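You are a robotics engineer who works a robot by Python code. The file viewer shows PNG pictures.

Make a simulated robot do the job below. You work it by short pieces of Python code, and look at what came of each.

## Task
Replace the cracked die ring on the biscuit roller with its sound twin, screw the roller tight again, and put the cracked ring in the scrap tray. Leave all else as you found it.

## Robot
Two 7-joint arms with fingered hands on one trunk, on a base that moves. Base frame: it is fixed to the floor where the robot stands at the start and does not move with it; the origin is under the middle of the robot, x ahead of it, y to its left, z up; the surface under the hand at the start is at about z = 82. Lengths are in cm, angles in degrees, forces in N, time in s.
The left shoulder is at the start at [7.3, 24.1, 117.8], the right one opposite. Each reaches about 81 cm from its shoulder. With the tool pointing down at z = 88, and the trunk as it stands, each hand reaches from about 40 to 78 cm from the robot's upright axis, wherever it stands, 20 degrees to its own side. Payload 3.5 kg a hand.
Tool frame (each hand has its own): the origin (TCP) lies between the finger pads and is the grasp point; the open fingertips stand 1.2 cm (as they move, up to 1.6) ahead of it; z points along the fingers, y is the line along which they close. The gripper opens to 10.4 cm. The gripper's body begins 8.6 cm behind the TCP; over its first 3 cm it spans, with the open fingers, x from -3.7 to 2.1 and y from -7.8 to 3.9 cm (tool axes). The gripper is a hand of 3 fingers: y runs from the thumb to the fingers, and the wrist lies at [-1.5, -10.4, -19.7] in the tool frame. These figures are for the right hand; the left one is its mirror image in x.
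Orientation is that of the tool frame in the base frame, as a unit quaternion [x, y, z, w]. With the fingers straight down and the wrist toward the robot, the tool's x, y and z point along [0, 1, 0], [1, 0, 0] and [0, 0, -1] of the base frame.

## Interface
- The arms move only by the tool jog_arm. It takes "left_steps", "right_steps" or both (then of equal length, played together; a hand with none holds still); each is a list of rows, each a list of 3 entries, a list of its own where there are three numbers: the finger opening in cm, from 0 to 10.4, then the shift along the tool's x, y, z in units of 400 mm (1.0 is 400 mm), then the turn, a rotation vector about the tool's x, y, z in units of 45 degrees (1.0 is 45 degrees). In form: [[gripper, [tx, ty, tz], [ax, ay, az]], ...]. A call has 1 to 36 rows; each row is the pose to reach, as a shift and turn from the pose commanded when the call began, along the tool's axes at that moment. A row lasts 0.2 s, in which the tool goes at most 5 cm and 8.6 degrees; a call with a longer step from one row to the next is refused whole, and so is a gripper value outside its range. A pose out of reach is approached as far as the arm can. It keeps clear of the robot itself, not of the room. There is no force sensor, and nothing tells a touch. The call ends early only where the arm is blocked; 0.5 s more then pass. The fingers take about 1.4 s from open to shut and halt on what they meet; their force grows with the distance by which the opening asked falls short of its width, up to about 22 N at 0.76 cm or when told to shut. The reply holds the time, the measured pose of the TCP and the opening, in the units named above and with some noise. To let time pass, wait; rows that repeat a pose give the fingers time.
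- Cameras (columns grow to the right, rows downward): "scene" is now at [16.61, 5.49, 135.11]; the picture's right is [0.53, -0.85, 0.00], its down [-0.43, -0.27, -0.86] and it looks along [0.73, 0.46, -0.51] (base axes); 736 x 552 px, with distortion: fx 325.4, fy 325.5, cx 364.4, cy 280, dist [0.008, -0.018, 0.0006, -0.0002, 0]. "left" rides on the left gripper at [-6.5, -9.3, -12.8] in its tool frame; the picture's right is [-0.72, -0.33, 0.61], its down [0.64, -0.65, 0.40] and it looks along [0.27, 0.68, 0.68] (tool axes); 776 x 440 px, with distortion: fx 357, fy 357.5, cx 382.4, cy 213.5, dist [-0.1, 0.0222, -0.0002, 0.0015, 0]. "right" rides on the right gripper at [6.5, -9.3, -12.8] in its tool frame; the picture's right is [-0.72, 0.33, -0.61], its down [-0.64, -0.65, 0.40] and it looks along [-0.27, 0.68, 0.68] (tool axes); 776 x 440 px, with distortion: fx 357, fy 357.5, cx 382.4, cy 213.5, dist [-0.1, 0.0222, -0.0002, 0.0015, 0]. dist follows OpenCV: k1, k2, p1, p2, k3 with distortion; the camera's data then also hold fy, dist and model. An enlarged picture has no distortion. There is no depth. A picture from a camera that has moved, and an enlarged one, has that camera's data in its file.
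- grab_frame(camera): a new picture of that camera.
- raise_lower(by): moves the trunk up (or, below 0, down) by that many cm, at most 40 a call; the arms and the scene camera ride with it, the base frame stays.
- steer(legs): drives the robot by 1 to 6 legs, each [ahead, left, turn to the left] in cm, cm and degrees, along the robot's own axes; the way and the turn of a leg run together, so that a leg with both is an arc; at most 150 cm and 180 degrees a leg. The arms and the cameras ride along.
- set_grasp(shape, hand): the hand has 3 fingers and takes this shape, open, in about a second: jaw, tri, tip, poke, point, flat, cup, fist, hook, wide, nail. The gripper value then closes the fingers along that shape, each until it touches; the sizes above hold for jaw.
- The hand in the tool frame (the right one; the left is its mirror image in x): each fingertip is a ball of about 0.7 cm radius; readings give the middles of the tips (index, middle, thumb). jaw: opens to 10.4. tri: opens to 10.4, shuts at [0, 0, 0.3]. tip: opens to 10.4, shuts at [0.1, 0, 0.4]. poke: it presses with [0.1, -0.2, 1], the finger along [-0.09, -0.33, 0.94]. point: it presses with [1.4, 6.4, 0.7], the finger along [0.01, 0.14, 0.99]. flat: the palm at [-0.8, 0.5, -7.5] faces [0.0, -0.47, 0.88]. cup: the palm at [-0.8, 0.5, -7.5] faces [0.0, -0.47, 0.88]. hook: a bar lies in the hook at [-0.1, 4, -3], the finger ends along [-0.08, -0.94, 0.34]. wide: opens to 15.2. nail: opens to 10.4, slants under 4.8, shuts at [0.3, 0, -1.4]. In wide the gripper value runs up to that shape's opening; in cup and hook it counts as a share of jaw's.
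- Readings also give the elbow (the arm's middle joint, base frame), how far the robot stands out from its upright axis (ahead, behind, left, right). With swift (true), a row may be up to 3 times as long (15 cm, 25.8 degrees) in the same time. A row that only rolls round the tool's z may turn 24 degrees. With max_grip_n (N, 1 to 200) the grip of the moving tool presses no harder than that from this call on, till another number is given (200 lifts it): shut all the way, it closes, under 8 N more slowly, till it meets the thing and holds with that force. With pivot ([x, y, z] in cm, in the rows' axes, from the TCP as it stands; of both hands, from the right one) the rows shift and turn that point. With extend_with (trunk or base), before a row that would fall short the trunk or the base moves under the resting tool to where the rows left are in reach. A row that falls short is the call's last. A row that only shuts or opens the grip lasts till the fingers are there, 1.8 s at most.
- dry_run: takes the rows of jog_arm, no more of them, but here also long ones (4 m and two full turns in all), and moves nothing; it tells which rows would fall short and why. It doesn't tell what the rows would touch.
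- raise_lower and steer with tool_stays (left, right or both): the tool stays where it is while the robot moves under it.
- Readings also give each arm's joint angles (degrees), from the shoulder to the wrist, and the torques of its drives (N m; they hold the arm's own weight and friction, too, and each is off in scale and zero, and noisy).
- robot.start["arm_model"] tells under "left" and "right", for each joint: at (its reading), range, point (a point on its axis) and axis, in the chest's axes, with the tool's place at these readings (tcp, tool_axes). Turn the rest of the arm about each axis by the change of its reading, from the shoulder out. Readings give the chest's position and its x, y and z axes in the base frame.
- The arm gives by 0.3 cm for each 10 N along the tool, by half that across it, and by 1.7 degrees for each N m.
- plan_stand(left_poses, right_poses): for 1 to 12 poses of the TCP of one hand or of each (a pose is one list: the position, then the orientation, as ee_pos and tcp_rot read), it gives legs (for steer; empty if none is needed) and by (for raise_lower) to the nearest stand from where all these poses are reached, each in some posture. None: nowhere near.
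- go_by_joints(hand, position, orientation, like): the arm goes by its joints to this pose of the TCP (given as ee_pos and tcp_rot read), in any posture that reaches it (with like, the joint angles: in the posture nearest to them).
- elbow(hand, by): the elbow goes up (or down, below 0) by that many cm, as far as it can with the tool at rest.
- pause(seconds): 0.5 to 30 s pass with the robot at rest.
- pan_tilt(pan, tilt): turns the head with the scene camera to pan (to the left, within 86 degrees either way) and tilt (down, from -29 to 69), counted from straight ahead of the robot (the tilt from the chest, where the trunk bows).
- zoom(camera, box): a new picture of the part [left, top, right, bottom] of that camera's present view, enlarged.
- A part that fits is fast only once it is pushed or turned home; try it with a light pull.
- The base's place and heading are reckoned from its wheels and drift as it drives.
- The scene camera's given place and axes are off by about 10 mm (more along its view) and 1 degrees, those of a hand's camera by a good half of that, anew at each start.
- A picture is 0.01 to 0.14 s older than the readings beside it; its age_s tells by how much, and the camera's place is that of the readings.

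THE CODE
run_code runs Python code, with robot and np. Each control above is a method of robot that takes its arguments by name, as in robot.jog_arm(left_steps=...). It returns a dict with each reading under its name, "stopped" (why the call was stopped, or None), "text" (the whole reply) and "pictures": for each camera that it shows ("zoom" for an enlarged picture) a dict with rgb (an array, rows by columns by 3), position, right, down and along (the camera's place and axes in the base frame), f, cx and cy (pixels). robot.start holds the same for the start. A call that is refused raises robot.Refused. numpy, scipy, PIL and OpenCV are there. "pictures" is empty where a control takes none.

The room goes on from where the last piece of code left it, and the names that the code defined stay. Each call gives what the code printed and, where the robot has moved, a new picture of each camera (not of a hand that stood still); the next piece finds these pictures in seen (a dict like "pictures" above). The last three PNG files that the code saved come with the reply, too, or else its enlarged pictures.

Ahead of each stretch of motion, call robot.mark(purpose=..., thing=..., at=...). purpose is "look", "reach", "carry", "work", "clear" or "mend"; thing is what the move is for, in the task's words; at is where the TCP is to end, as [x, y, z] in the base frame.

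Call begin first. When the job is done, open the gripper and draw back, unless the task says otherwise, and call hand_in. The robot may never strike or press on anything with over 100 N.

Request:
begin()

```text
The code runs in /workdir/runs/start0.
clock: 0.0
left_ee_pos: [44.04, 30.92, 116.4]
left_tcp_rot: [0.707, 0.707, 0.0, 0.0]
left_finger_gap: 10.38
left_shape: jaw
left_fingertips: [[-0.61, 5.8, 0.34], [1.1, 5.92, 0.45], [0.0, -5.9, 0.19]]
left_joint angles: [81.8, 57.7, -26.0, 122.0, 74.5, -115.2, 45.6]
left_joint torques: [8.57, 1.58, 4.53, -1.36, -0.26, 0.58, -0.04]
left_elbow: [24.51, 48.64, 115.39]
right_ee_pos: [46.45, -8.02, 109.15]
right_tcp_rot: [0.707, 0.707, 0.0, 0.0]
right_finger_gap: 10.35
right_shape: jaw
right_fingertips: [[0.53, 5.82, 0.25], [-1.09, 5.88, 0.37], [-0.09, -5.92, 0.25]]
right_joint angles: [91.0, 24.4, -58.8, 120.0, 57.1, -115.2, 76.7]
right_joint torques: [10.34, 0.04, 4.54, 0.19, -0.49, 0.12, -0.01]
right_elbow: [35.74, -34.1, 115.62]
trunk travel left (down, up): [-27.5, 47.9]
robot x, y, heading: [0.02, -0.16, 0.1]
stands out: [54.1, 24.0, 56.7, 41.2]
chest position: [5.32, -0.03, 118.06]
chest axes: [[0.989, 0.0, -0.1482], [0.0, 1.0, 0.0], [0.1482, 0.0, 0.989]]
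head pan, tilt: [32.2, 30.8]
at 0 s; pictures: scene, right, left
```

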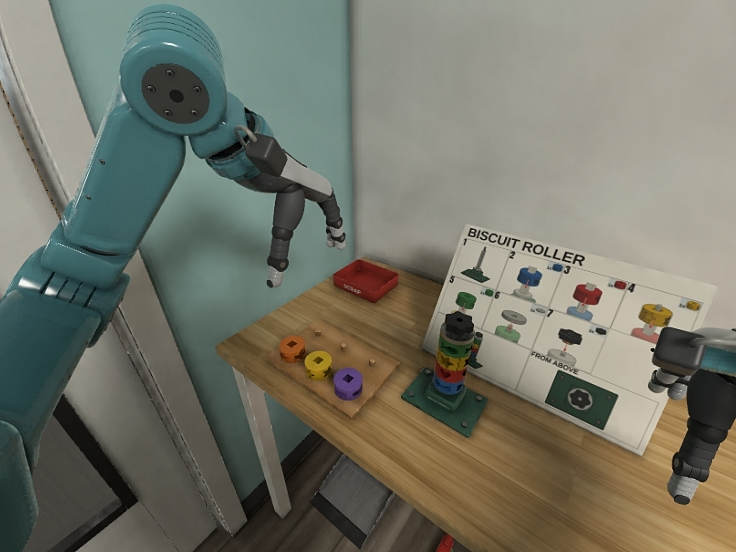

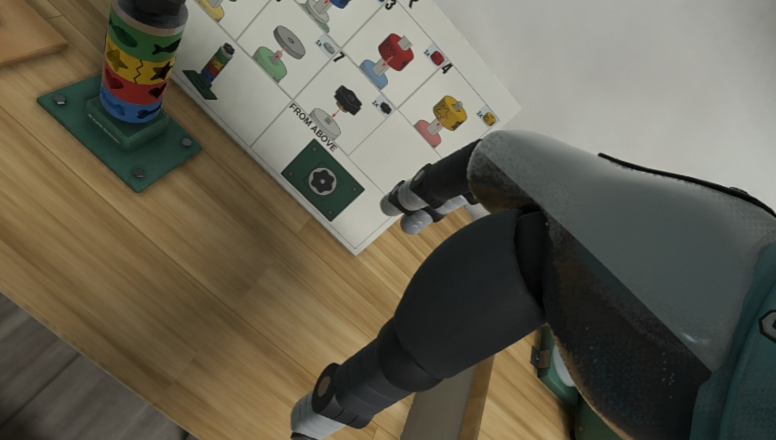

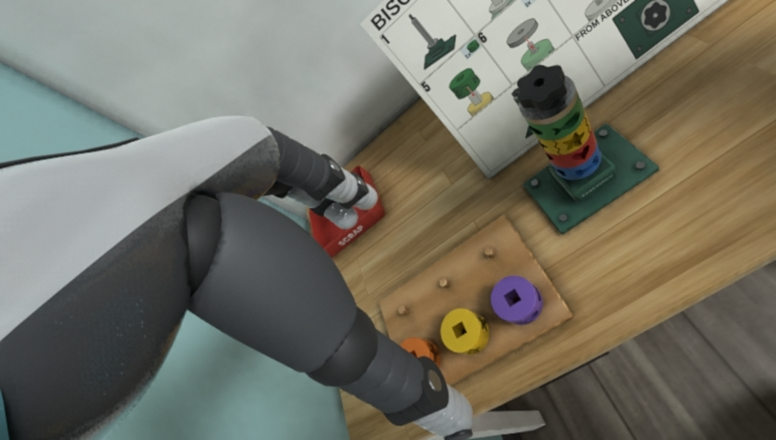

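```python
import os, pickle
from PIL import Image
print(robot.start.keys())
print({k:(v if k!='rgb' else v.shape) for k,v in robot.start['pictures']['scene'].items()})
print(robot.start['arm_model'])
def save(p,name):
    Image.fromarray(p['rgb']).save(name)
Z={}
def zoom(cam,box,name):
    r=robot.zoom(camera=cam,box=box)
    p=r['pictures']['zoom']
    Z[name]=p
    save(p,name+'.png')
    print(name,{k:(v if k!='rgb' else v.shape) for k,v in p.items()})
    return p
zoom('scene',[420,210,720,460],'z_sheet')
zoom('scene',[390,300,530,440],'z_roller')
zoom('scene',[260,310,410,420],'z_board')
```

```text
dict_keys(['stopped', 'text', 'clock', 'left_ee_pos', 'left_tcp_rot', 'left_finger_gap', 'left_shape', 'left_fingertips', 'left_joint angles', 'left_joint torques', 'left_elbow', 'right_ee_pos', 'right_tcp_rot', 'right_finger_gap', 'right_shape', 'right_fingertips', 'right_joint angles', 'right_joint torques', 'right_elbow', 'trunk travel left (down, up)', 'robot x, y, heading', 'stands out', 'chest position', 'chest axes', 'head pan, tilt', 'pictures', 'arm_model'])
{'position': array([ 16.61,   5.49, 135.11]), 'right': array([ 0.5333, -0.8459,  0.    ]), 'down': array([-0.4332, -0.2731, -0.8589]), 'along': array([ 0.7265,  0.4581, -0.5122]), 'f': 325.4, 'cx': 364.4, 'cy': 280.0, 'fy': 325.5, 'dist': array([ 0.008 , -0.018 ,  0.0006, -0.0002,  0.    ]), 'model': 'radial', 'age_s': 0.02, 'rgb': (552, 736, 3)}
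{'left': {'at': [81.76, 57.74, -25.99, 122.02, 74.5, -115.17, 45.6], 'range': [[-66.0, 170.0], [-23.0, 147.0], [-147.0, 147.0], [2.0, 144.0], [-164.0, 164.0], [-115.0, 115.0], [-172.0, 172.0]], 'point': [[2.0, 17.35, 0.0], [2.0, 24.05, 0.0], [6.78, 31.7, -0.69], [19.35, 48.89, 0.1], [22.65, 44.83, 7.86], [25.3, 32.59, 22.06], [29.22, 32.59, 18.2]], 'axis': [[0.0, -1.0, 0.0], [0.1434, 0.0, 0.9897], [-0.5282, -0.8457, 0.0765], [0.6894, -0.4797, -0.5427], [-0.1402, 0.6467, -0.7497], [-0.5005, -0.6996, -0.5099], [-0.7135, -0.0001, 0.7006]], 'slides': [False, False, False, False, False, False, False], 'tcp': [38.55, 31.08, 4.1], 'tool_axes': [[-0.0001, 1.0, 0.0001], [0.989, 0.0001, 0.1482], [0.1482, 0.0001, -0.989]]}, 'right': {'at': [90.99, 24.39, -58.77, 120.02, 57.09, -115.16, 76.68], 'range': [[-66.0, 170.0], [-23.0, 147.0], [-147.0, 147.0], [2.0, 144.0], [-164.0, 164.0], [-115.0, 115.0], [-172.0, 172.0]], 'point': [[2.0, -17.35, 0.0], [2.0, -24.05, 0.0], [10.24, -27.79, 0.14], [30.45, -34.27, 1.98], [31.81, -26.33, 6.75], [28.83, -9.65, 15.2], [32.75, -9.65, 11.34]], 'axis': [[0.0, -1.0, 0.0], [0.0172, 0.0, -0.9999], [0.9106, -0.4129, 0.0157], [-0.2288, -0.4723, 0.8512], [-0.1576, 0.8809, 0.4463], [0.6822, -0.2297, 0.6942], [0.7132, 0.0001, -0.7009]], 'slides': [False, False, False, False, False, False, False], 'tcp': [42.07, -8.14, -2.77], 'tool_axes': [[-0.0006, 1.0, -0.0005], [0.989, 0.0007, 0.1478], [0.1478, -0.0004, -0.989]]}}
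z_sheet {'position': array([ 16.61,   5.49, 135.11]), 'right': array([ 0.5333, -0.8459,  0.    ]), 'down': array([-0.4332, -0.2731, -0.8589]), 'along': array([ 0.7265,  0.4581, -0.5122]), 'f': 695.6, 'cx': -84.8, 'cy': 153.2, 'age_s': 0.02, 'rgb': (550, 736, 3)}
z_roller {'position': array([ 16.61,   5.49, 135.11]), 'right': array([ 0.5333, -0.8459,  0.    ]), 'down': array([-0.4332, -0.2731, -0.8589]), 'along': array([ 0.7265,  0.4581, -0.5122]), 'f': 1280.1, 'cx': -8.1, 'cy': -78.7, 'age_s': 0.02, 'rgb': (550, 736, 3)}
z_board {'position': array([ 16.61,   5.49, 135.11]), 'right': array([ 0.5333, -0.8459,  0.    ]), 'down': array([-0.4332, -0.2731, -0.8589]), 'along': array([ 0.7265,  0.4581, -0.5122]), 'f': 1597.3, 'cx': 512.1, 'cy': -141.2, 'age_s': 0.02, 'rgb': (550, 736, 3)}
at 0 s; pictures: z_sheet.png, z_roller.png, z_board.png
```

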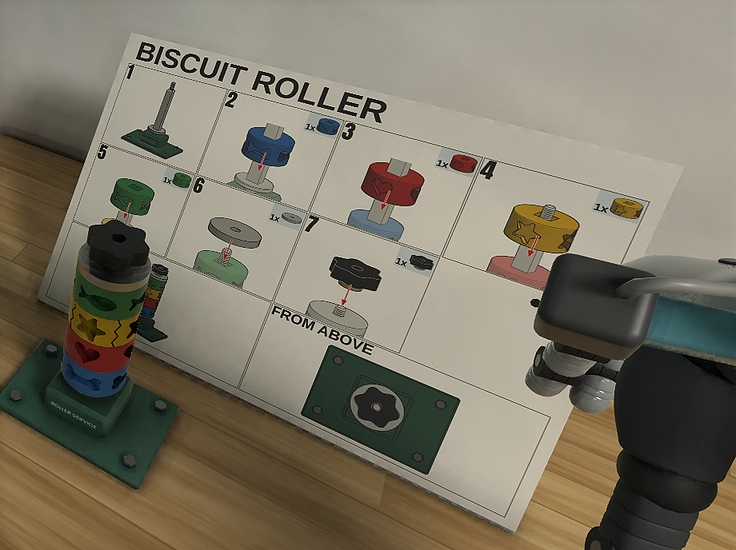

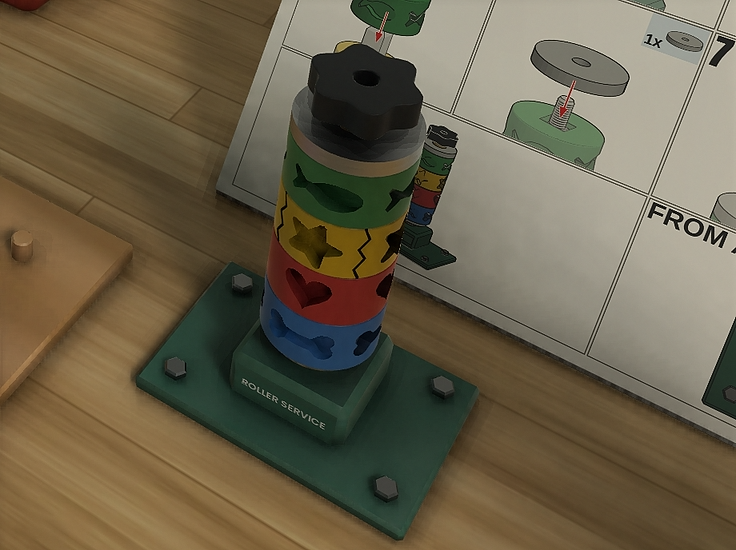

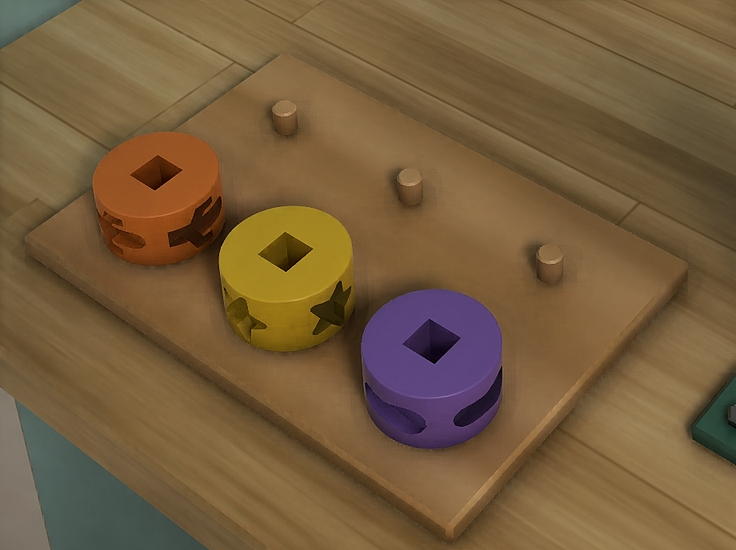

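```python
zoom('left',[490,50,670,240],'zl_roller')
zoom('left',[380,210,590,390],'zl_board')
zoom('right',[20,0,230,200],'zr_roller')
```

```text
zl_roller {'position': array([ 34.63,  24.49, 129.24]), 'right': array([-0.3253, -0.7206, -0.6123]), 'down': array([-0.6537,  0.6392, -0.405 ]), 'along': array([ 0.6832,  0.2685, -0.6791]), 'f': 772.2, 'cx': -65.0, 'cy': 381.6, 'age_s': 0.051, 'rgb': (443, 776, 3)}
zl_board {'position': array([ 34.63,  24.49, 129.24]), 'right': array([-0.3253, -0.7206, -0.6123]), 'down': array([-0.6537,  0.6392, -0.405 ]), 'along': array([ 0.6832,  0.2685, -0.6791]), 'f': 832.0, 'cx': 135.7, 'cy': 8.2, 'age_s': 0.051, 'rgb': (443, 776, 3)}
zr_roller {'position': array([ 37.2 ,  -1.67, 121.86]), 'right': array([ 0.3274, -0.7179,  0.6144]), 'down': array([-0.6524, -0.6422, -0.4026]), 'along': array([ 0.6836, -0.2689, -0.6786]), 'f': 699.4, 'cx': 883.8, 'cy': 469.3, 'age_s': 0.025, 'rgb': (443, 776, 3)}
at 0 s; pictures: zl_roller.png, zl_board.png, zr_roller.png
```

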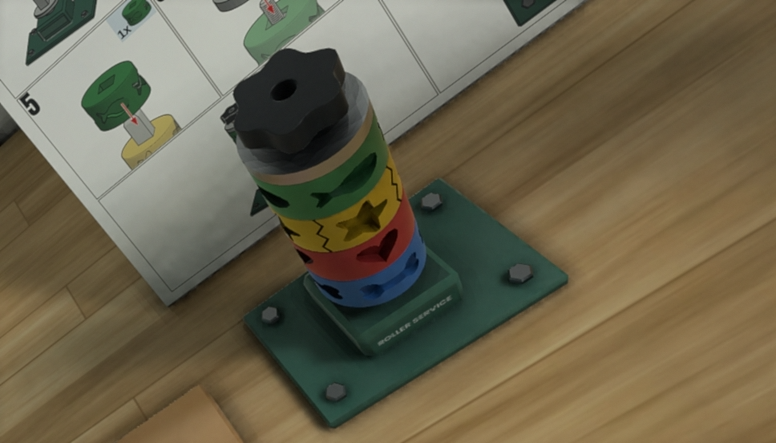

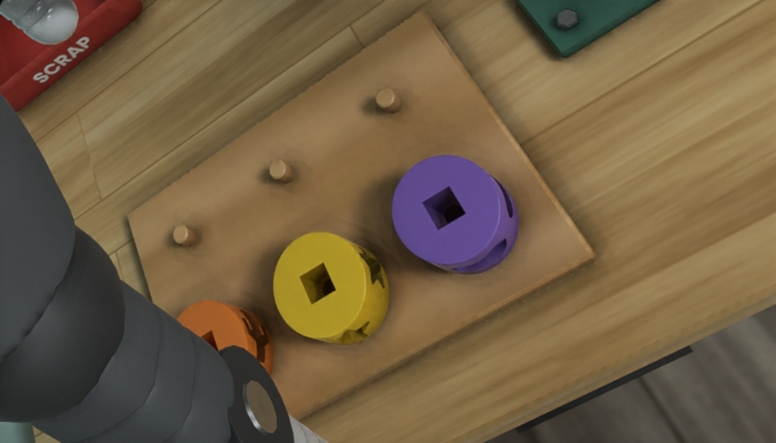

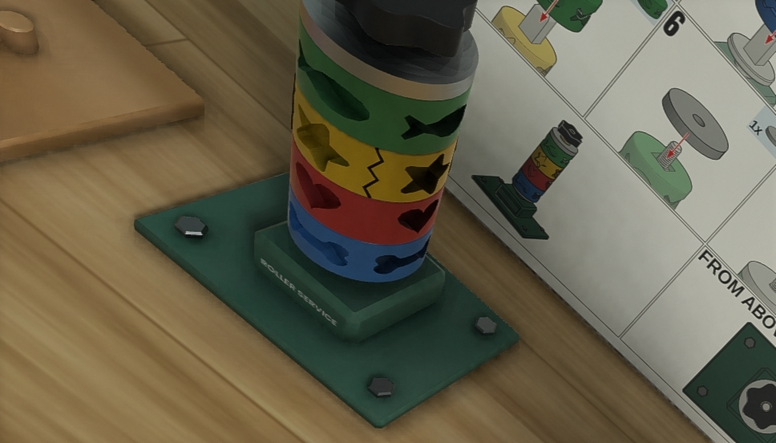

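```python
zoom('scene',[440,230,580,335],'z_s1')
zoom('scene',[520,255,680,375],'z_s2')
zoom('scene',[320,245,412,314],'z_tray')
```

```text
z_s1 {'position': array([ 16.61,   5.49, 135.11]), 'right': array([ 0.5333, -0.8459,  0.    ]), 'down': array([-0.4332, -0.2731, -0.8589]), 'along': array([ 0.7265,  0.4581, -0.5122]), 'f': 1706.1, 'cx': -395.8, 'cy': 262.5, 'age_s': 0.02, 'rgb': (550, 736, 3)}
z_s2 {'position': array([ 16.61,   5.49, 135.11]), 'right': array([ 0.5333, -0.8459,  0.    ]), 'down': array([-0.4332, -0.2731, -0.8589]), 'along': array([ 0.7265,  0.4581, -0.5122]), 'f': 1462.1, 'cx': -698.8, 'cy': 116.9, 'age_s': 0.02, 'rgb': (550, 736, 3)}
z_tray {'position': array([ 16.61,   5.49, 135.11]), 'right': array([ 0.5333, -0.8459,  0.    ]), 'down': array([-0.4332, -0.2731, -0.8589]), 'along': array([ 0.7265,  0.4581, -0.5122]), 'f': 2594.1, 'cx': 355.2, 'cy': 279.1, 'age_s': 0.02, 'rgb': (550, 736, 3)}
at 0 s; pictures: z_s1.png, z_s2.png, z_tray.png
```

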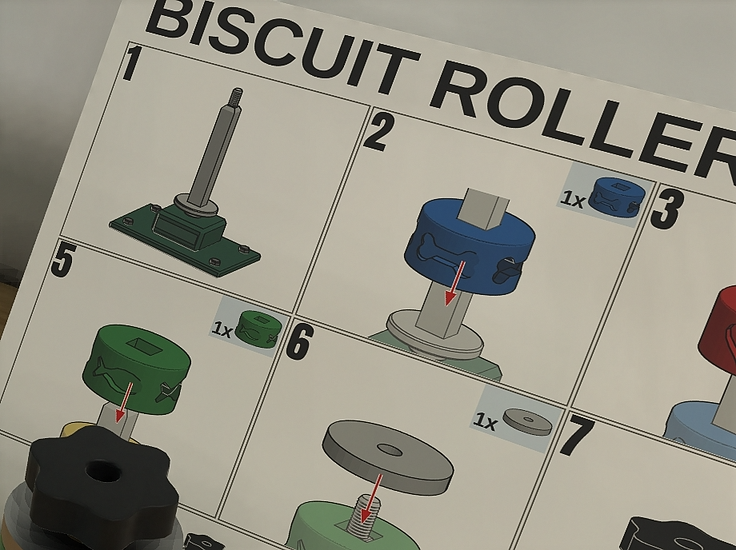

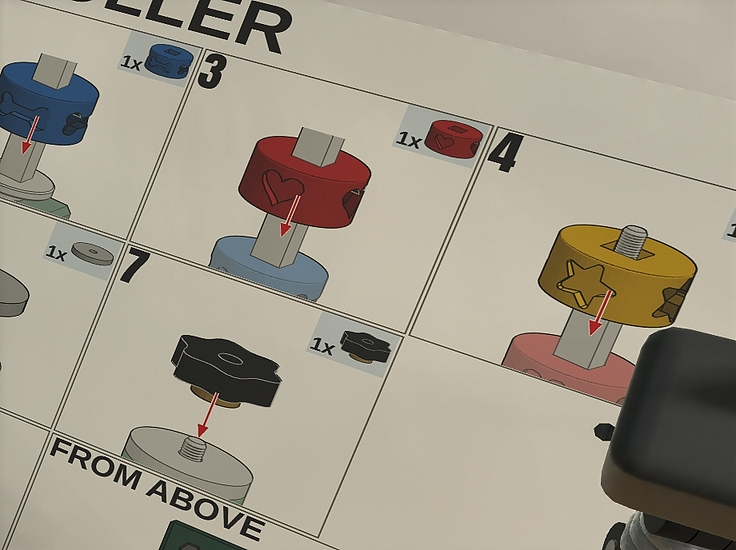

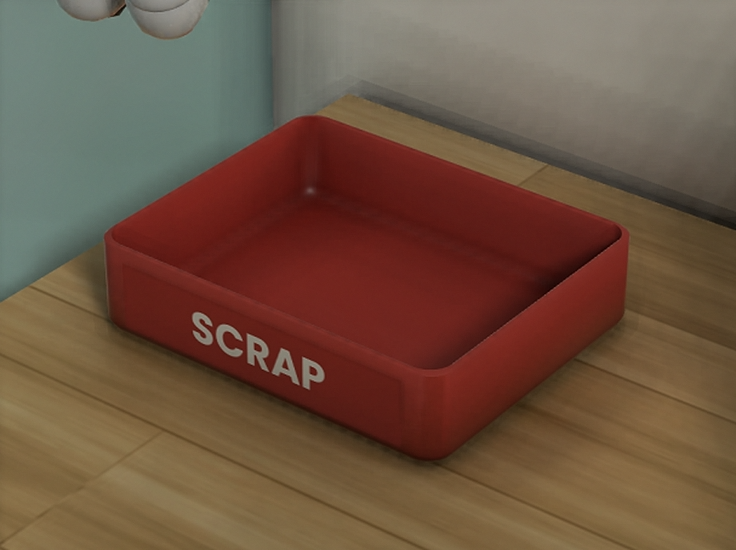

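```python
import cv2
from scipy.spatial.transform import Rotation as Rot
from scipy.optimize import least_squares
np.set_printoptions(precision=2,suppress=True,linewidth=150)
def ray(p,uv):
    u,v=uv
    if 'dist' in p and p.get('dist') is not None:
        K=np.array([[p['f'],0,p['cx']],[0,p.get('fy',p['f']),p['cy']],[0,0,1.]])
        x,y=cv2.undistortPoints(np.array([[[u,v]]],float),K,np.array(p['dist'],float))[0,0]
    else:
        x=(u-p['cx'])/p['f']; y=(v-p['cy'])/p['f']
    d=x*np.array(p['right'])+y*np.array(p['down'])+np.array(p['along'])
    return np.array(p['position'],float),d/np.linalg.norm(d)
def proj(p,X):
    X=np.atleast_2d(np.array(X,float))-p['position']
    c=np.stack([X@p['right'],X@p['down'],X@p['along']],1)
    x=c[:,0]/c[:,2]; y=c[:,1]/c[:,2]
    if 'dist' in p and p.get('dist') is not None:
        k1,k2,p1,p2,k3=p['dist']; r2=x*x+y*y; f=1+k1*r2+k2*r2*r2+k3*r2**3
        x,y=x*f+2*p1*x*y+p2*(r2+2*x*x), y*f+p1*(r2+2*y*y)+2*p2*x*y
    return np.stack([p['f']*x+p['cx'],p.get('fy',p['f'])*y+p['cy']],1)
def tri(obs):
    A=np.zeros((3,3));b=np.zeros(3);R=[]
    for p,uv in obs:
        o,d=ray(p,uv);M=np.eye(3)-np.outer(d,d);A+=M;b+=M@o;R.append((o,M))
    X=np.linalg.solve(A,b)
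    return X,[round(float(np.linalg.norm(M@(X-o))),2) for o,M in R]
def onz(p,uv,z):
    o,d=ray(p,uv);return o+d*(z-o[2])/d[2]
OBS={
'knob':[('z_roller',(367,77)),('zl_roller',(285,90))],
'bFL':[('z_roller',(175,366)),('zl_roller',(335,391)),('zr_roller',(191,225))],
'bBL':[('z_roller',(241,281)),('zl_roller',(269,314))],
'bBR':[('z_roller',(442,384)),('zl_roller',(431,200)),('zr_roller',(485,325))],
'bFR':[('z_roller',(385,486)),('zl_roller',(519,271)),('zr_roller',(380,385))],
'peg1':[('z_board',(284,108)),('zl_board',(182,234))],
'peg2':[('z_board',(409,175)),('zl_board',(279,170))],
'peg3':[('z_board',(550,251)),('zl_board',(386,99)),('zr_roller',(12,18))],
'yel':[('z_board',(286,252)),('zl_board',(318,283))],
'pur':[('z_board',(431,341)),('zl_board',(444,208))],
'brdBR':[('z_board',(688,264)),('zl_board',(424,12)),('zr_roller',(204,99))],
'brdFR':[('z_board',(451,530)),('zl_board',(593,255))],
'brdBL':[('z_board',(281,54)),('zl_board',(128,215))],
}
for k,o in OBS.items():
    print(k,*tri([(Z[n],uv) for n,uv in o]))
```

```text
knob [ 60.17  14.73 102.87] [0.11, 0.11]
bFL [56.75 20.23 84.85] [0.33, 0.31, 0.57]
bBL [63.48 19.76 85.39] [0.1, 0.1]
bBR [62.33  9.1  85.27] [0.18, 0.47, 0.6]
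bFR [55.71  9.66 85.21] [0.19, 0.43, 0.49]
peg1 [59.1  44.63 87.97] [0.02, 0.02]
peg2 [58.75 37.41 87.65] [0.04, 0.04]
peg3 [58.84 30.23 86.19] [0.48, 0.15, 0.63]
yel [51.62 38.31 88.59] [0.01, 0.01]
pur [51.13 30.84 88.34] [0.05, 0.05]
brdBR [62.62 25.57 84.84] [0.4, 0.19, 0.58]
brdFR [46.62 26.93 85.19] [0.06, 0.06]
brdBL [63.32 48.31 86.8 ] [0.03, 0.03]
at 0 s; pictures: none, as the robot has not moved
```

```python
def camname(n): return CAM[n]
CAM={n:('left' if n.startswith('zl') else 'right' if n.startswith('zr') else 'scene') for n in Z}
def corr(p,e):
    # e: 3 translation (camera axes), 3 rotation (deg, camera axes)
    R=np.stack([p['right'],p['down'],p['along']],1).astype(float)
    U,_,Vt=np.linalg.svd(R);R=U@Vt
    R2=R@Rot.from_rotvec(np.radians(e[3:])).as_matrix()
    q=dict(p);q['position']=np.array(p['position'])+R@e[:3];q['right'],q['down'],q['along']=R2.T
    return q
names=list(OBS)
X0=np.array([tri([(Z[n],uv) for n,uv in OBS[k]])[0] for k in names])
cams=['scene','left','right']
def res(x):
    E={c:x[6*i:6*i+6] for i,c in enumerate(cams)}
    X=dict(zip(names,x[18:].reshape(-1,3)))
    r=[]
    for k in names:
        for n,uv in OBS[k]:
            r+=list((proj(corr(Z[n],E[CAM[n]]),X[k])[0]-uv)/1.5)
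    for c in cams:
        s=1 if c=='scene' else 0.6
        r+=list(E[c][:3]/(0.6*s))+list(E[c][3:]/(0.6*s))
    for g in (['bFL','bBL','bBR','bFR'],['peg1','peg2','peg3'],['yel','pur'],['brdBR','brdFR','brdBL']):
        for a in g[1:]: r.append((X[a][2]-X[g[0]][2])/0.03)
    c=np.mean([X[a] for a in ['bFL','bBL','bBR','bFR']],0)
    r+=list((X['knob'][:2]-c[:2])/0.05)
    return np.array(r)
s=least_squares(res,np.r_[np.zeros(18),X0.ravel()])
print(s.cost, s.x[:18].reshape(3,6))
cov=np.linalg.inv(s.jac.T@s.jac);sd=np.sqrt(np.diag(cov))
for k,x,d in zip(names,s.x[18:].reshape(-1,3),sd[18:].reshape(-1,3)): print(k,x,d)
E={c:s.x[6*i:6*i+6] for i,c in enumerate(cams)}
def C(n): return corr(Z[n],E[CAM[n]])
Z['s0']=robot.start['pictures']['scene'];CAM['s0']='scene'
Z['l0']=robot.start['pictures']['left'];CAM['l0']='left'
Z['r0']=robot.start['pictures']['right'];CAM['r0']='right'
for zt in (82,83.5):
    print('table corners',onz(C('s0'),(216,347),zt),onz(C('z_tray'),(349,96),zt),onz(C('s0'),(480,550),zt))
    print('tray bottom',onz(C('z_tray'),(110,322),zt),onz(C('z_tray'),(432,462),zt),onz(C('z_tray'),(625,318),zt))
    print('sheet',onz(C('z_sheet'),(38,300),zt),onz(C('z_sheet'),(516,533),zt))
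print('floor/wall',onz(C('s0'),(240,503),0),onz(C('s0'),(310,440),0),onz(C('s0'),(283,515),0))
```

```text
10.193968575006831 [[-0.24 -0.24  0.03 -0.75 -0.11 -0.32]
 [ 0.28  0.27  0.29 -0.28 -0.29  0.5 ]
 [ 0.38 -0.12 -0.19  0.08  0.06  0.09]]
knob [ 60.12  14.98 102.25] [0.58 0.29 0.55]
bFL [57.12 20.64 83.81] [0.53 0.34 0.86]
bBL [63.99 20.11 83.81] [0.65 0.34 0.86]
bBR [63.11  9.29 83.82] [0.64 0.3  0.86]
bFR [56.26  9.87 83.82] [0.52 0.28 0.86]
peg1 [60.32 46.28 85.31] [0.61 0.72 0.85]
peg2 [59.74 38.55 85.32] [0.6  0.59 0.85]
peg3 [59.16 30.75 85.31] [0.58 0.47 0.85]
yel [52.12 39.31 86.65] [0.48 0.59 0.83]
pur [51.49 31.5  86.66] [0.47 0.46 0.83]
brdBR [63.17 26.12 83.68] [0.65 0.41 0.88]
brdFR [46.76 27.42 83.68] [0.4  0.4  0.88]
brdBL [65.02 50.42 83.68] [0.69 0.8  0.88]
table corners [45.91 65.29 82.  ] [102.86  60.78  82.  ] [40.21  2.24 82.  ]
tray bottom [82.19 58.4  82.  ] [81.   43.33 82.  ] [93.12 41.99 82.  ]
sheet [71.37 24.53 82.  ] [ 67.65 -17.35  82.  ]
table corners [45.08 63.62 83.5 ] [100.43  59.23  83.5 ] [39.54  2.34 83.5 ]
tray bottom [80.35 56.92 83.5 ] [79.19 42.27 83.5 ] [90.97 40.97 83.5 ]
sheet [69.83 24.   83.5 ] [ 66.22 -16.7   83.5 ]
floor/wall [42.6  77.05  0.  ] [76.13 71.48  0.  ] [48.43 60.64  0.  ]
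at 0 s; pictures: none, as the robot has not moved
```

```python
AM=robot.start['arm_model']
def Rdown(psi,tilt=0):
    # fingers down, tool y heading psi; tilt>0: fingers lean outward along +y
    R0=np.array([[0,1,0],[1,0,0],[0,0,-1.]]).T
    return Rot.from_euler('z',psi,degrees=True).as_matrix()@Rot.from_euler('y',-tilt,degrees=True).as_matrix()@R0
def quat(R): return list(map(float,Rot.from_matrix(R).as_quat()))
def pose(p,R): return list(map(float,p))+quat(R)
def fk(hand,q):
    m=AM[hand];T=np.eye(4);pts=[]
    for i in range(7):
        a=np.array(m['axis'][i]);a=a/np.linalg.norm(a);p=np.array(m['point'][i])
        pts.append(T[:3,:3]@p+T[:3,3])
        R=Rot.from_rotvec(a*np.radians(q[i]-m['at'][i])).as_matrix()
        A=np.eye(4);A[:3,:3]=R;A[:3,3]=p-R@p;T=T@A
    return T[:3,:3]@np.array(m['tcp'])+T[:3,3],T[:3,:3]@np.array(m['tool_axes']).T,pts
for h in ('left','right'):
    P=np.array(AM[h]['point']);print(h,np.linalg.norm(P[3]-P[1]),np.linalg.norm(P[5]-P[3]),np.linalg.norm(P[5]-AM[h]['tcp']))
L=[pose([60,15,101],Rdown(0)),pose([52,39,85],Rdown(0)),pose([60,38,85],Rdown(0)),pose([85,50,86],Rdown(15))]
print(robot.plan_stand(left_poses=L))
L2=L[:3]+[pose([85,50,86],Rdown(15,25))]
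print(robot.plan_stand(left_poses=L2))
Rr=[pose([60,15,101],Rdown(a)) for a in (-30,0,30,60,90,120)]
print(robot.plan_stand(right_poses=Rr))
print(robot.plan_stand(left_poses=L,right_poses=Rr))
Lk=[pose([60,15,101],Rdown(a)) for a in (-120,-90,-60,-30,0,30,60)]
print(robot.plan_stand(left_poses=Lk))
```

```text
left 30.299473592787052 27.988106402541774 22.36971613588335
right 30.294740467612527 27.991734494311 22.371826031864273
{'stopped': None, 'text': 'legs: [[22.5, 22.5, 0.0], [0.0, 0.0, -15.0]]\nby: 10.0', 'legs': [[22.5, 22.5, 0.0], [0.0, 0.0, -15.0]], 'by': 10.0, 'pictures': {}}
{'stopped': None, 'text': 'legs: [[7.5, 0.0, 0.0], [0.0, 0.0, -15.0]]\nby: -20.0', 'legs': [[7.5, 0.0, 0.0], [0.0, 0.0, -15.0]], 'by': -20.0, 'pictures': {}}
{'stopped': None, 'text': 'legs: [[15.0, 15.0, 0.0]]\nby: 0.0', 'legs': [[15.0, 15.0, 0.0]], 'by': 0.0, 'pictures': {}}
{'stopped': None, 'text': 'legs: [[22.5, 22.5, 0.0], [0.0, 0.0, -15.0]]\nby: 10.0', 'legs': [[22.5, 22.5, 0.0], [0.0, 0.0, -15.0]], 'by': 10.0, 'pictures': {}}
{'stopped': None, 'text': 'legs: [[15.0, 0.0, 0.0]]\nby: 0.0', 'legs': [[15.0, 0.0, 0.0]], 'by': 0.0, 'pictures': {}}
at 0 s; pictures: scene
```

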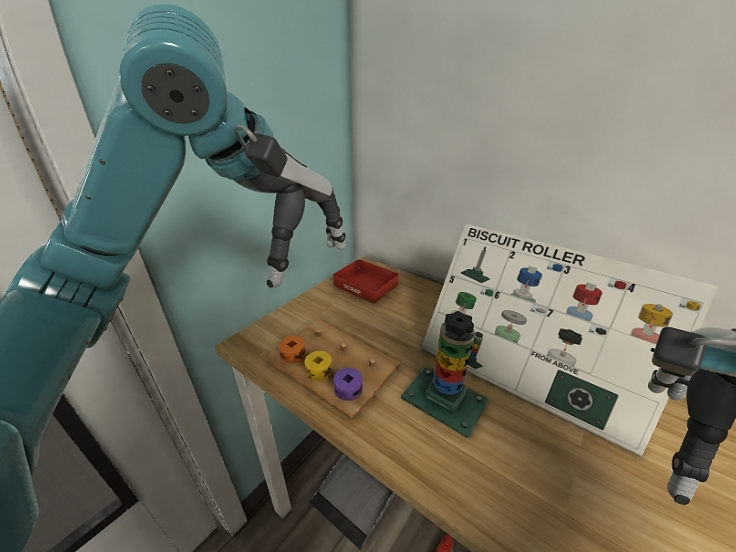

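```python
robot.mark(purpose='look',thing='floor in front of the table',at=[44,31,116.4])
r=robot.pan_tilt(pan=5,tilt=58)
print(r['text'])
Z['s1']=r['pictures']['scene'];CAM['s1']='scene'
```

```text
clock: 1.3
left_ee_pos: [44.04, 30.92, 116.4]
left_tcp_rot: [0.707, 0.707, 0.0, 0.0]
left_finger_gap: 10.38
left_shape: jaw
left_fingertips: [[-0.61, 5.8, 0.34], [1.1, 5.92, 0.45], [0.0, -5.9, 0.19]]
left_joint angles: [81.8, 57.7, -26.0, 122.0, 74.5, -115.2, 45.6]
left_joint torques: [8.63, 1.54, 4.6, -1.39, -0.26, 0.57, -0.04]
left_elbow: [24.51, 48.64, 115.39]
right_ee_pos: [46.45, -8.02, 109.15]
right_tcp_rot: [0.707, 0.707, 0.0, 0.0]
right_finger_gap: 10.35
right_shape: jaw
right_fingertips: [[0.53, 5.82, 0.25], [-1.09, 5.88, 0.37], [-0.09, -5.92, 0.25]]
right_joint angles: [91.0, 24.4, -58.8, 120.0, 57.1, -115.2, 76.7]
right_joint torques: [10.29, 0.16, 4.63, 0.08, -0.5, 0.13, 0.0]
right_elbow: [35.74, -34.1, 115.62]
trunk travel left (down, up): [-27.5, 47.9]
robot x, y, heading: [0.02, -0.16, 0.1]
stands out: [54.1, 24.0, 56.7, 41.2]
chest position: [5.32, -0.03, 118.06]
chest axes: [[0.989, 0.0, -0.1482], [0.0, 1.0, 0.0], [0.1482, 0.0, 0.989]]
head pan, tilt: [4.9, 57.9]
Traceback (most recent call last):
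  File "code7", line 4, in <module>
    Z['s1']=r['pictures']['scene'];CAM['s1']='scene'
            ~~~~~~~~~~~~~^^^^^^^^^
KeyError: 'scene'
at 1 s; pictures: scene
```

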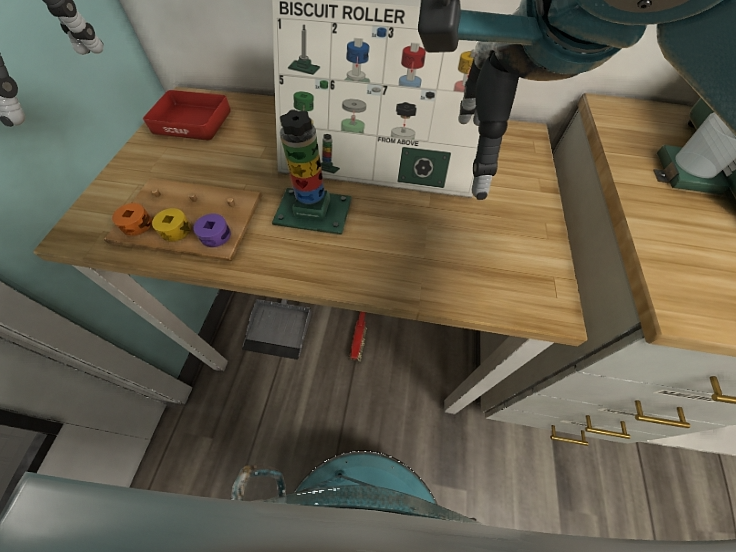

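```python
Z['s1']=seen['scene'];CAM['s1']='scene'
p=C('s1');print(p['position'],p['along'])
for nm,uv in [('leg L',(224,368)),('leg R',(448,410)),('dustpan',(298,358)),('dustpan',(243,349)),('brush',(355,361)),('wall',(188,400)),('wall',(152,440)),('wall',(220,292)),('cab',(485,418))]:
    print(nm,onz(p,uv,0))
for z in (0,20,30,40,60): print('base front',z,onz(p,(362,451),z))
for nm,uv in [('tFL',(34,251)),('tFR',(586,342)),('tBR',(546,124))]:
    print(nm,onz(p,uv,82.3))
print('sheet top', tri([(C('s0'),(466,224)),(p,(273,-5))]))
zoom('scene',[255,95,375,245],'z1_roller');CAM['z1_roller']='scene'
zoom('scene',[95,160,275,275],'z1_board');CAM['z1_board']='scene'
zoom('scene',[135,75,240,150],'z1_tray');CAM['z1_tray']='scene'
```

```text
[ 15.76   0.92 130.86] [ 0.52  0.05 -0.85]
leg L [48.5  60.65  0.  ]
leg R [ 40.7  -28.75   0.  ]
dustpan [55.29 31.74  0.  ]
dustpan [56.97 55.28  0.  ]
brush [56.18  8.31  0.  ]
wall [35.17 70.55  0.  ]
wall [20.42 78.51  0.  ]
wall [82.56 73.54  0.  ]
cab [ 39.13 -42.42   0.  ]
base front 0 [24.03  2.35  0.  ]
base front 20 [22.76  2.14 20.  ]
base front 30 [22.13  2.03 30.  ]
base front 40 [21.5   1.92 40.  ]
base front 60 [20.24  1.7  60.  ]
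tFL [45.86 65.57 82.3 ]
tFR [ 37.1  -32.08  82.3 ]
tBR [ 94.41 -37.09  82.3 ]
sheet top (array([ 82.63,  22.33, 109.56]), [0.01, 0.01])
z1_roller {'position': array([ 15.56,   0.66, 130.76]), 'right': array([ 0.09, -1.  ,  0.  ]), 'down': array([-0.84, -0.07, -0.53]), 'along': array([ 0.53,  0.05, -0.85]), 'f': 1193.0, 'cx': 549.1, 'cy': 678.7, 'age_s': 0.041, 'rgb': (550, 736, 3)}
z1_board {'position': array([ 15.56,   0.66, 130.76]), 'right': array([ 0.09, -1.  ,  0.  ]), 'down': array([-0.84, -0.07, -0.53]), 'along': array([ 0.53,  0.05, -0.85]), 'f': 1318.9, 'cx': 1098.1, 'cy': 530.1, 'age_s': 0.041, 'rgb': (550, 736, 3)}
z1_tray {'position': array([ 15.56,   0.66, 130.76]), 'right': array([ 0.09, -1.  ,  0.  ]), 'down': array([-0.84, -0.07, -0.53]), 'along': array([ 0.53,  0.05, -0.85]), 'f': 2240.5, 'cx': 1591.8, 'cy': 1434.4, 'age_s': 0.041, 'rgb': (550, 736, 3)}
at 1 s; pictures: z1_roller.png, z1_board.png, z1_tray.png
```

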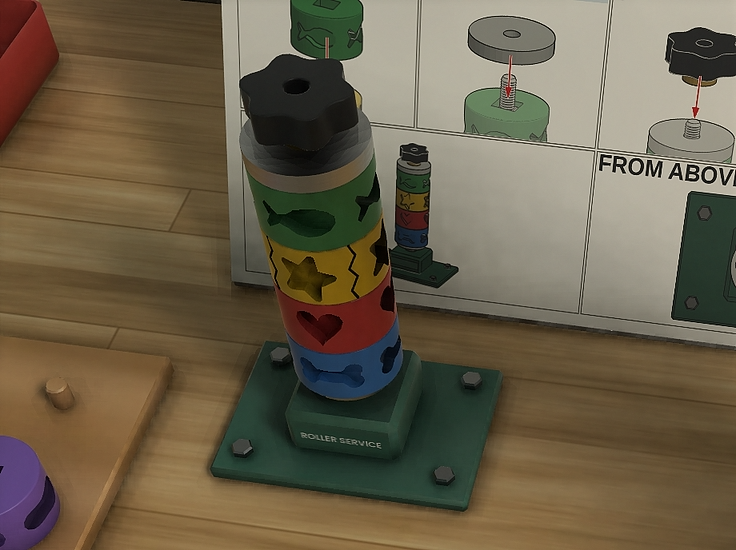

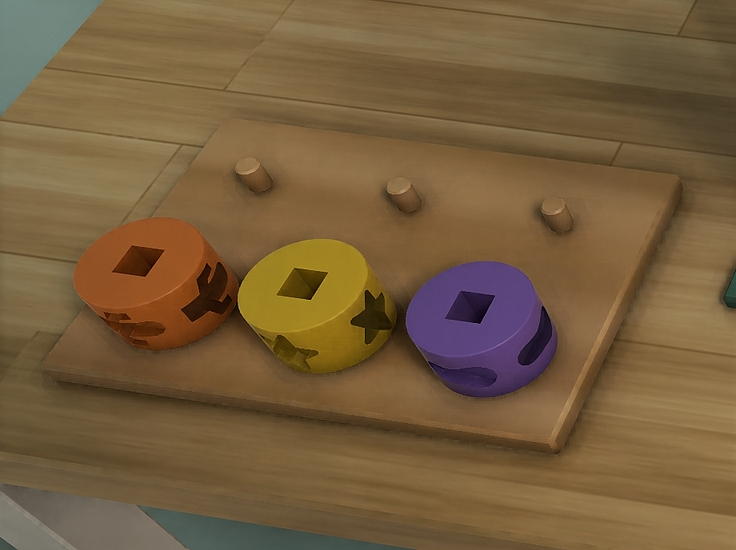

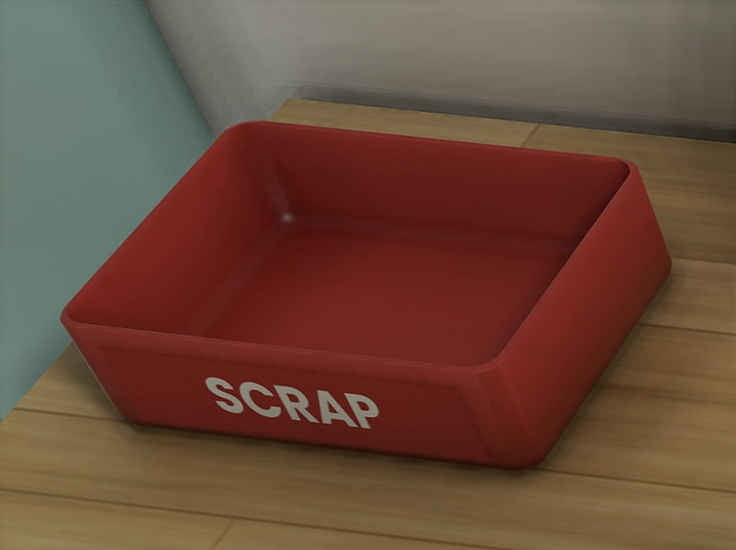

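```python
import time
def ik(hand,p,R,chest,Rc,q0,lim=3):
    pc=Rc.T@(np.array(p)-chest);Rt=Rc.T@R
    rg=np.array(AM[hand]['range'],float);lo=rg[:,0]+lim;hi=rg[:,1]-lim
    q0=np.clip(q0,lo+.01,hi-.01)
    def f(q):
        t,Rq,_=fk(hand,q)
        return np.r_[t-pc,30*Rot.from_matrix(Rq@Rt.T).as_rotvec(),0.002*(q-q0)]
    s=least_squares(f,q0,bounds=(lo,hi),max_nfev=40)
    return s.x,np.linalg.norm(s.fun[:6])
def sweep(hand,p,chest,Rc,psi0,step=15):
    q0=np.array(AM[hand]['at']);out={}
    q1,e=ik(hand,p,Rdown(psi0),chest,Rc,q0)
    if e>0.3: return None
    lims=[]
    for sg in (-1,1):
        q=q1;a=psi0
        while abs(a-psi0)<200:
            q2,e=ik(hand,p,Rdown(a+sg*step),chest,Rc,q)
            if e>0.3:break
            q=q2;a+=sg*step
            out[a]=(q,Rc@fk(hand,q)[2][3]+chest)
        lims.append(a)
    return lims,out
t=time.time()
for dx,dy in ((15,5),(15,12),(18,15)):
  for by,bow,cx in ((0,8.5,5.3),(10,0,0),(10,8.5,5.3),(20,0,0)):
    Rc=Rot.from_euler('y',bow,degrees=True).as_matrix();ch=np.array([dx+cx,dy,118+by])
    a=sweep('right',[60,15,101.3],ch,Rc,30);b=sweep('left',[60,15,101.3],ch,Rc,-30)
    print(dx,dy,by,bow,a and a[0],b and b[0])
print(time.time()-t)
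```

```text
15 5 0 8.5 [-45, 150] [-225, 120]
15 5 10 0 [-30, 120] [-210, 120]
15 5 10 8.5 [-45, 150] [-240, 75]
15 5 20 0 [-30, 120] [-195, 60]
15 12 0 8.5 [-90, 195] [-225, 105]
15 12 10 0 [-75, 150] [-180, 120]
15 12 10 8.5 [-90, 210] [-240, 75]
15 12 20 0 [-75, 135] [-150, 60]
18 15 0 8.5 [-90, 240] [-240, 90]
18 15 10 0 [-105, 210] [-210, 105]
18 15 10 8.5 [-75, 240] [-240, 75]
18 15 20 0 [-105, 165] [-165, 45]
20.245562076568604
at 1 s; pictures: none, as the robot has not moved
```

```python
robot.mark(purpose='reach',thing='knob of the biscuit roller',at=[62.5,-1,109.2])
r=robot.steer(legs=[[16,7,0]])
print(r['text']);ST=r
```

```text
clock: 3.3
left_ee_pos: [60.51, 37.83, 116.47]
left_tcp_rot: [0.708, 0.706, 0.0, 0.0]
left_finger_gap: 10.38
left_shape: jaw
left_fingertips: [[-0.61, 5.8, 0.34], [1.1, 5.92, 0.45], [0.0, -5.9, 0.19]]
left_joint angles: [81.8, 57.7, -26.0, 122.0, 74.5, -115.2, 45.6]
left_joint torques: [8.58, 1.83, 4.57, -1.33, -0.27, 0.58, -0.04]
left_elbow: [41.24, 55.61, 115.33]
right_ee_pos: [62.89, -1.5, 109.14]
right_tcp_rot: [0.707, 0.707, 0.0, 0.0]
right_finger_gap: 10.35
right_shape: jaw
right_fingertips: [[0.53, 5.82, 0.25], [-1.09, 5.88, 0.37], [-0.09, -5.92, 0.25]]
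right_joint angles: [91.0, 24.4, -58.8, 120.0, 57.1, -115.2, 76.7]
right_joint torques: [10.43, 0.09, 4.67, 0.28, -0.51, 0.16, 0.0]
right_elbow: [52.03, -27.49, 115.57]
trunk travel left (down, up): [-27.5, 47.9]
robot x, y, heading: [16.48, 6.98, -0.1]
stands out: [54.1, 24.0, 56.6, 41.2]
chest position: [21.7, 6.83, 118.04]
chest axes: [[0.989, -0.0015, -0.1479], [0.0015, 1.0, 0.0002], [0.1479, -0.0004, 0.989]]
head pan, tilt: [4.9, 57.9]
at 3 s; pictures: scene, right, left
```

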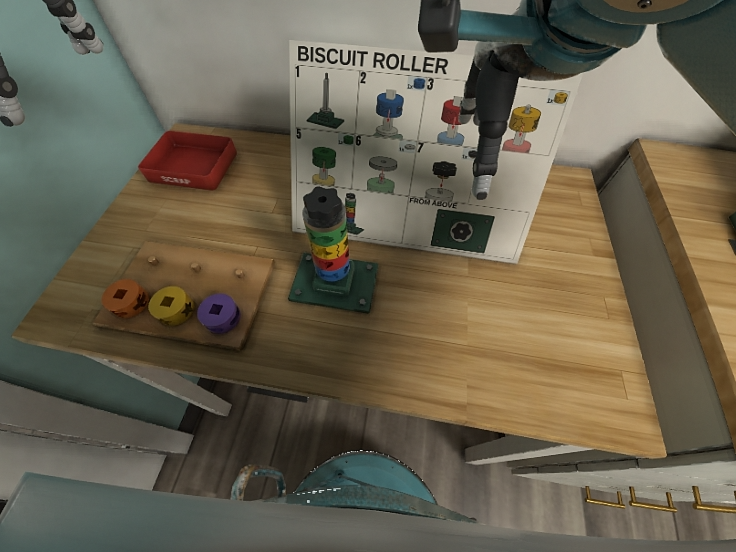

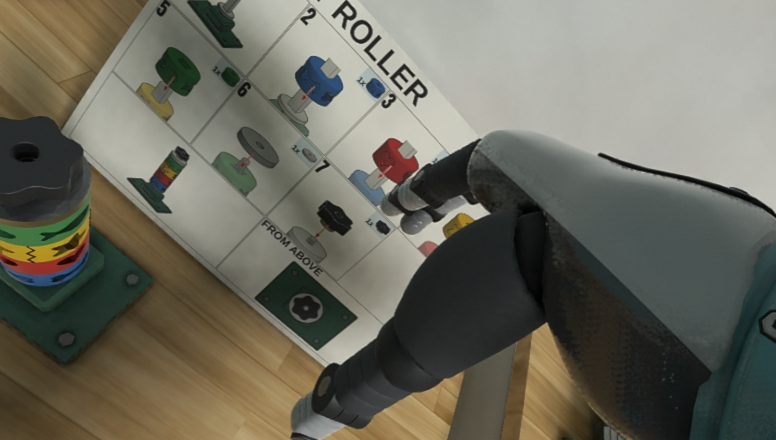

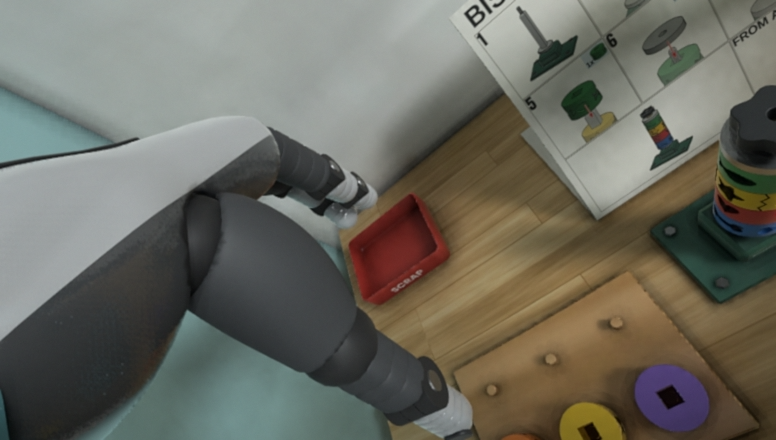

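```python
def zoom(cam,box,name,show=True):
    r=robot.zoom(camera=cam,box=[int(b) for b in box])
    p=r['pictures']['zoom'];Z[name]=p;CAM[name]=cam
    if show: save(p,name+'.png')
    return p
for c,n in (('scene','s2'),('left','l2'),('right','r2')): Z[n]=seen[c];CAM[n]=c
zoom('scene',[262,180,392,320],'z2_roller')
zoom('right',[0,105,170,375],'zr2_roller')
zoom('left',[630,75,776,310],'zl2_roller')
```

```text
at 3 s; pictures: z2_roller.png, zr2_roller.png, zl2_roller.png
```

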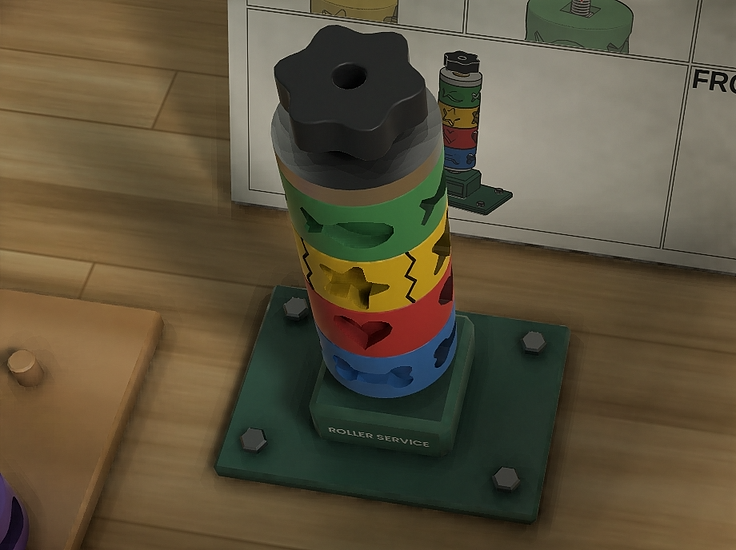

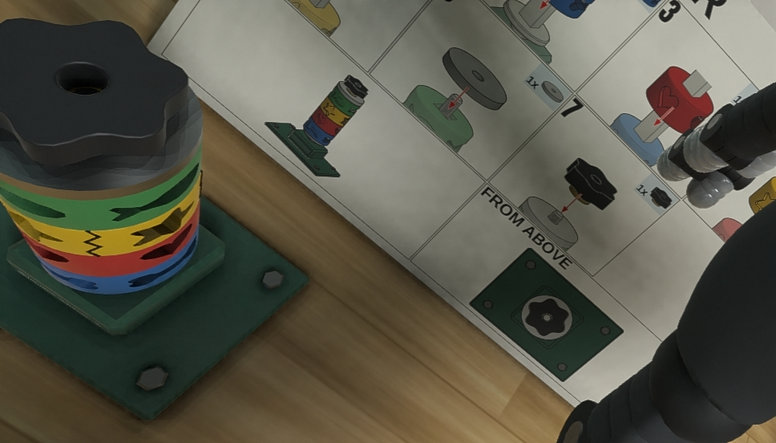

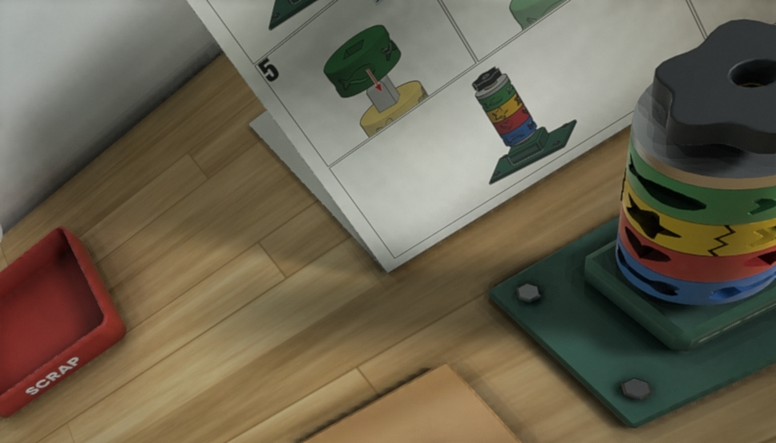

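```python
zoom('scene',[88,235,280,355],'z2_board')
zoom('left',[445,262,776,440],'zl2_board')
zoom('scene',[265,180,388,272],'z2_knob')
```

```text
at 3 s; pictures: z2_board.png, zl2_board.png, z2_knob.png
```

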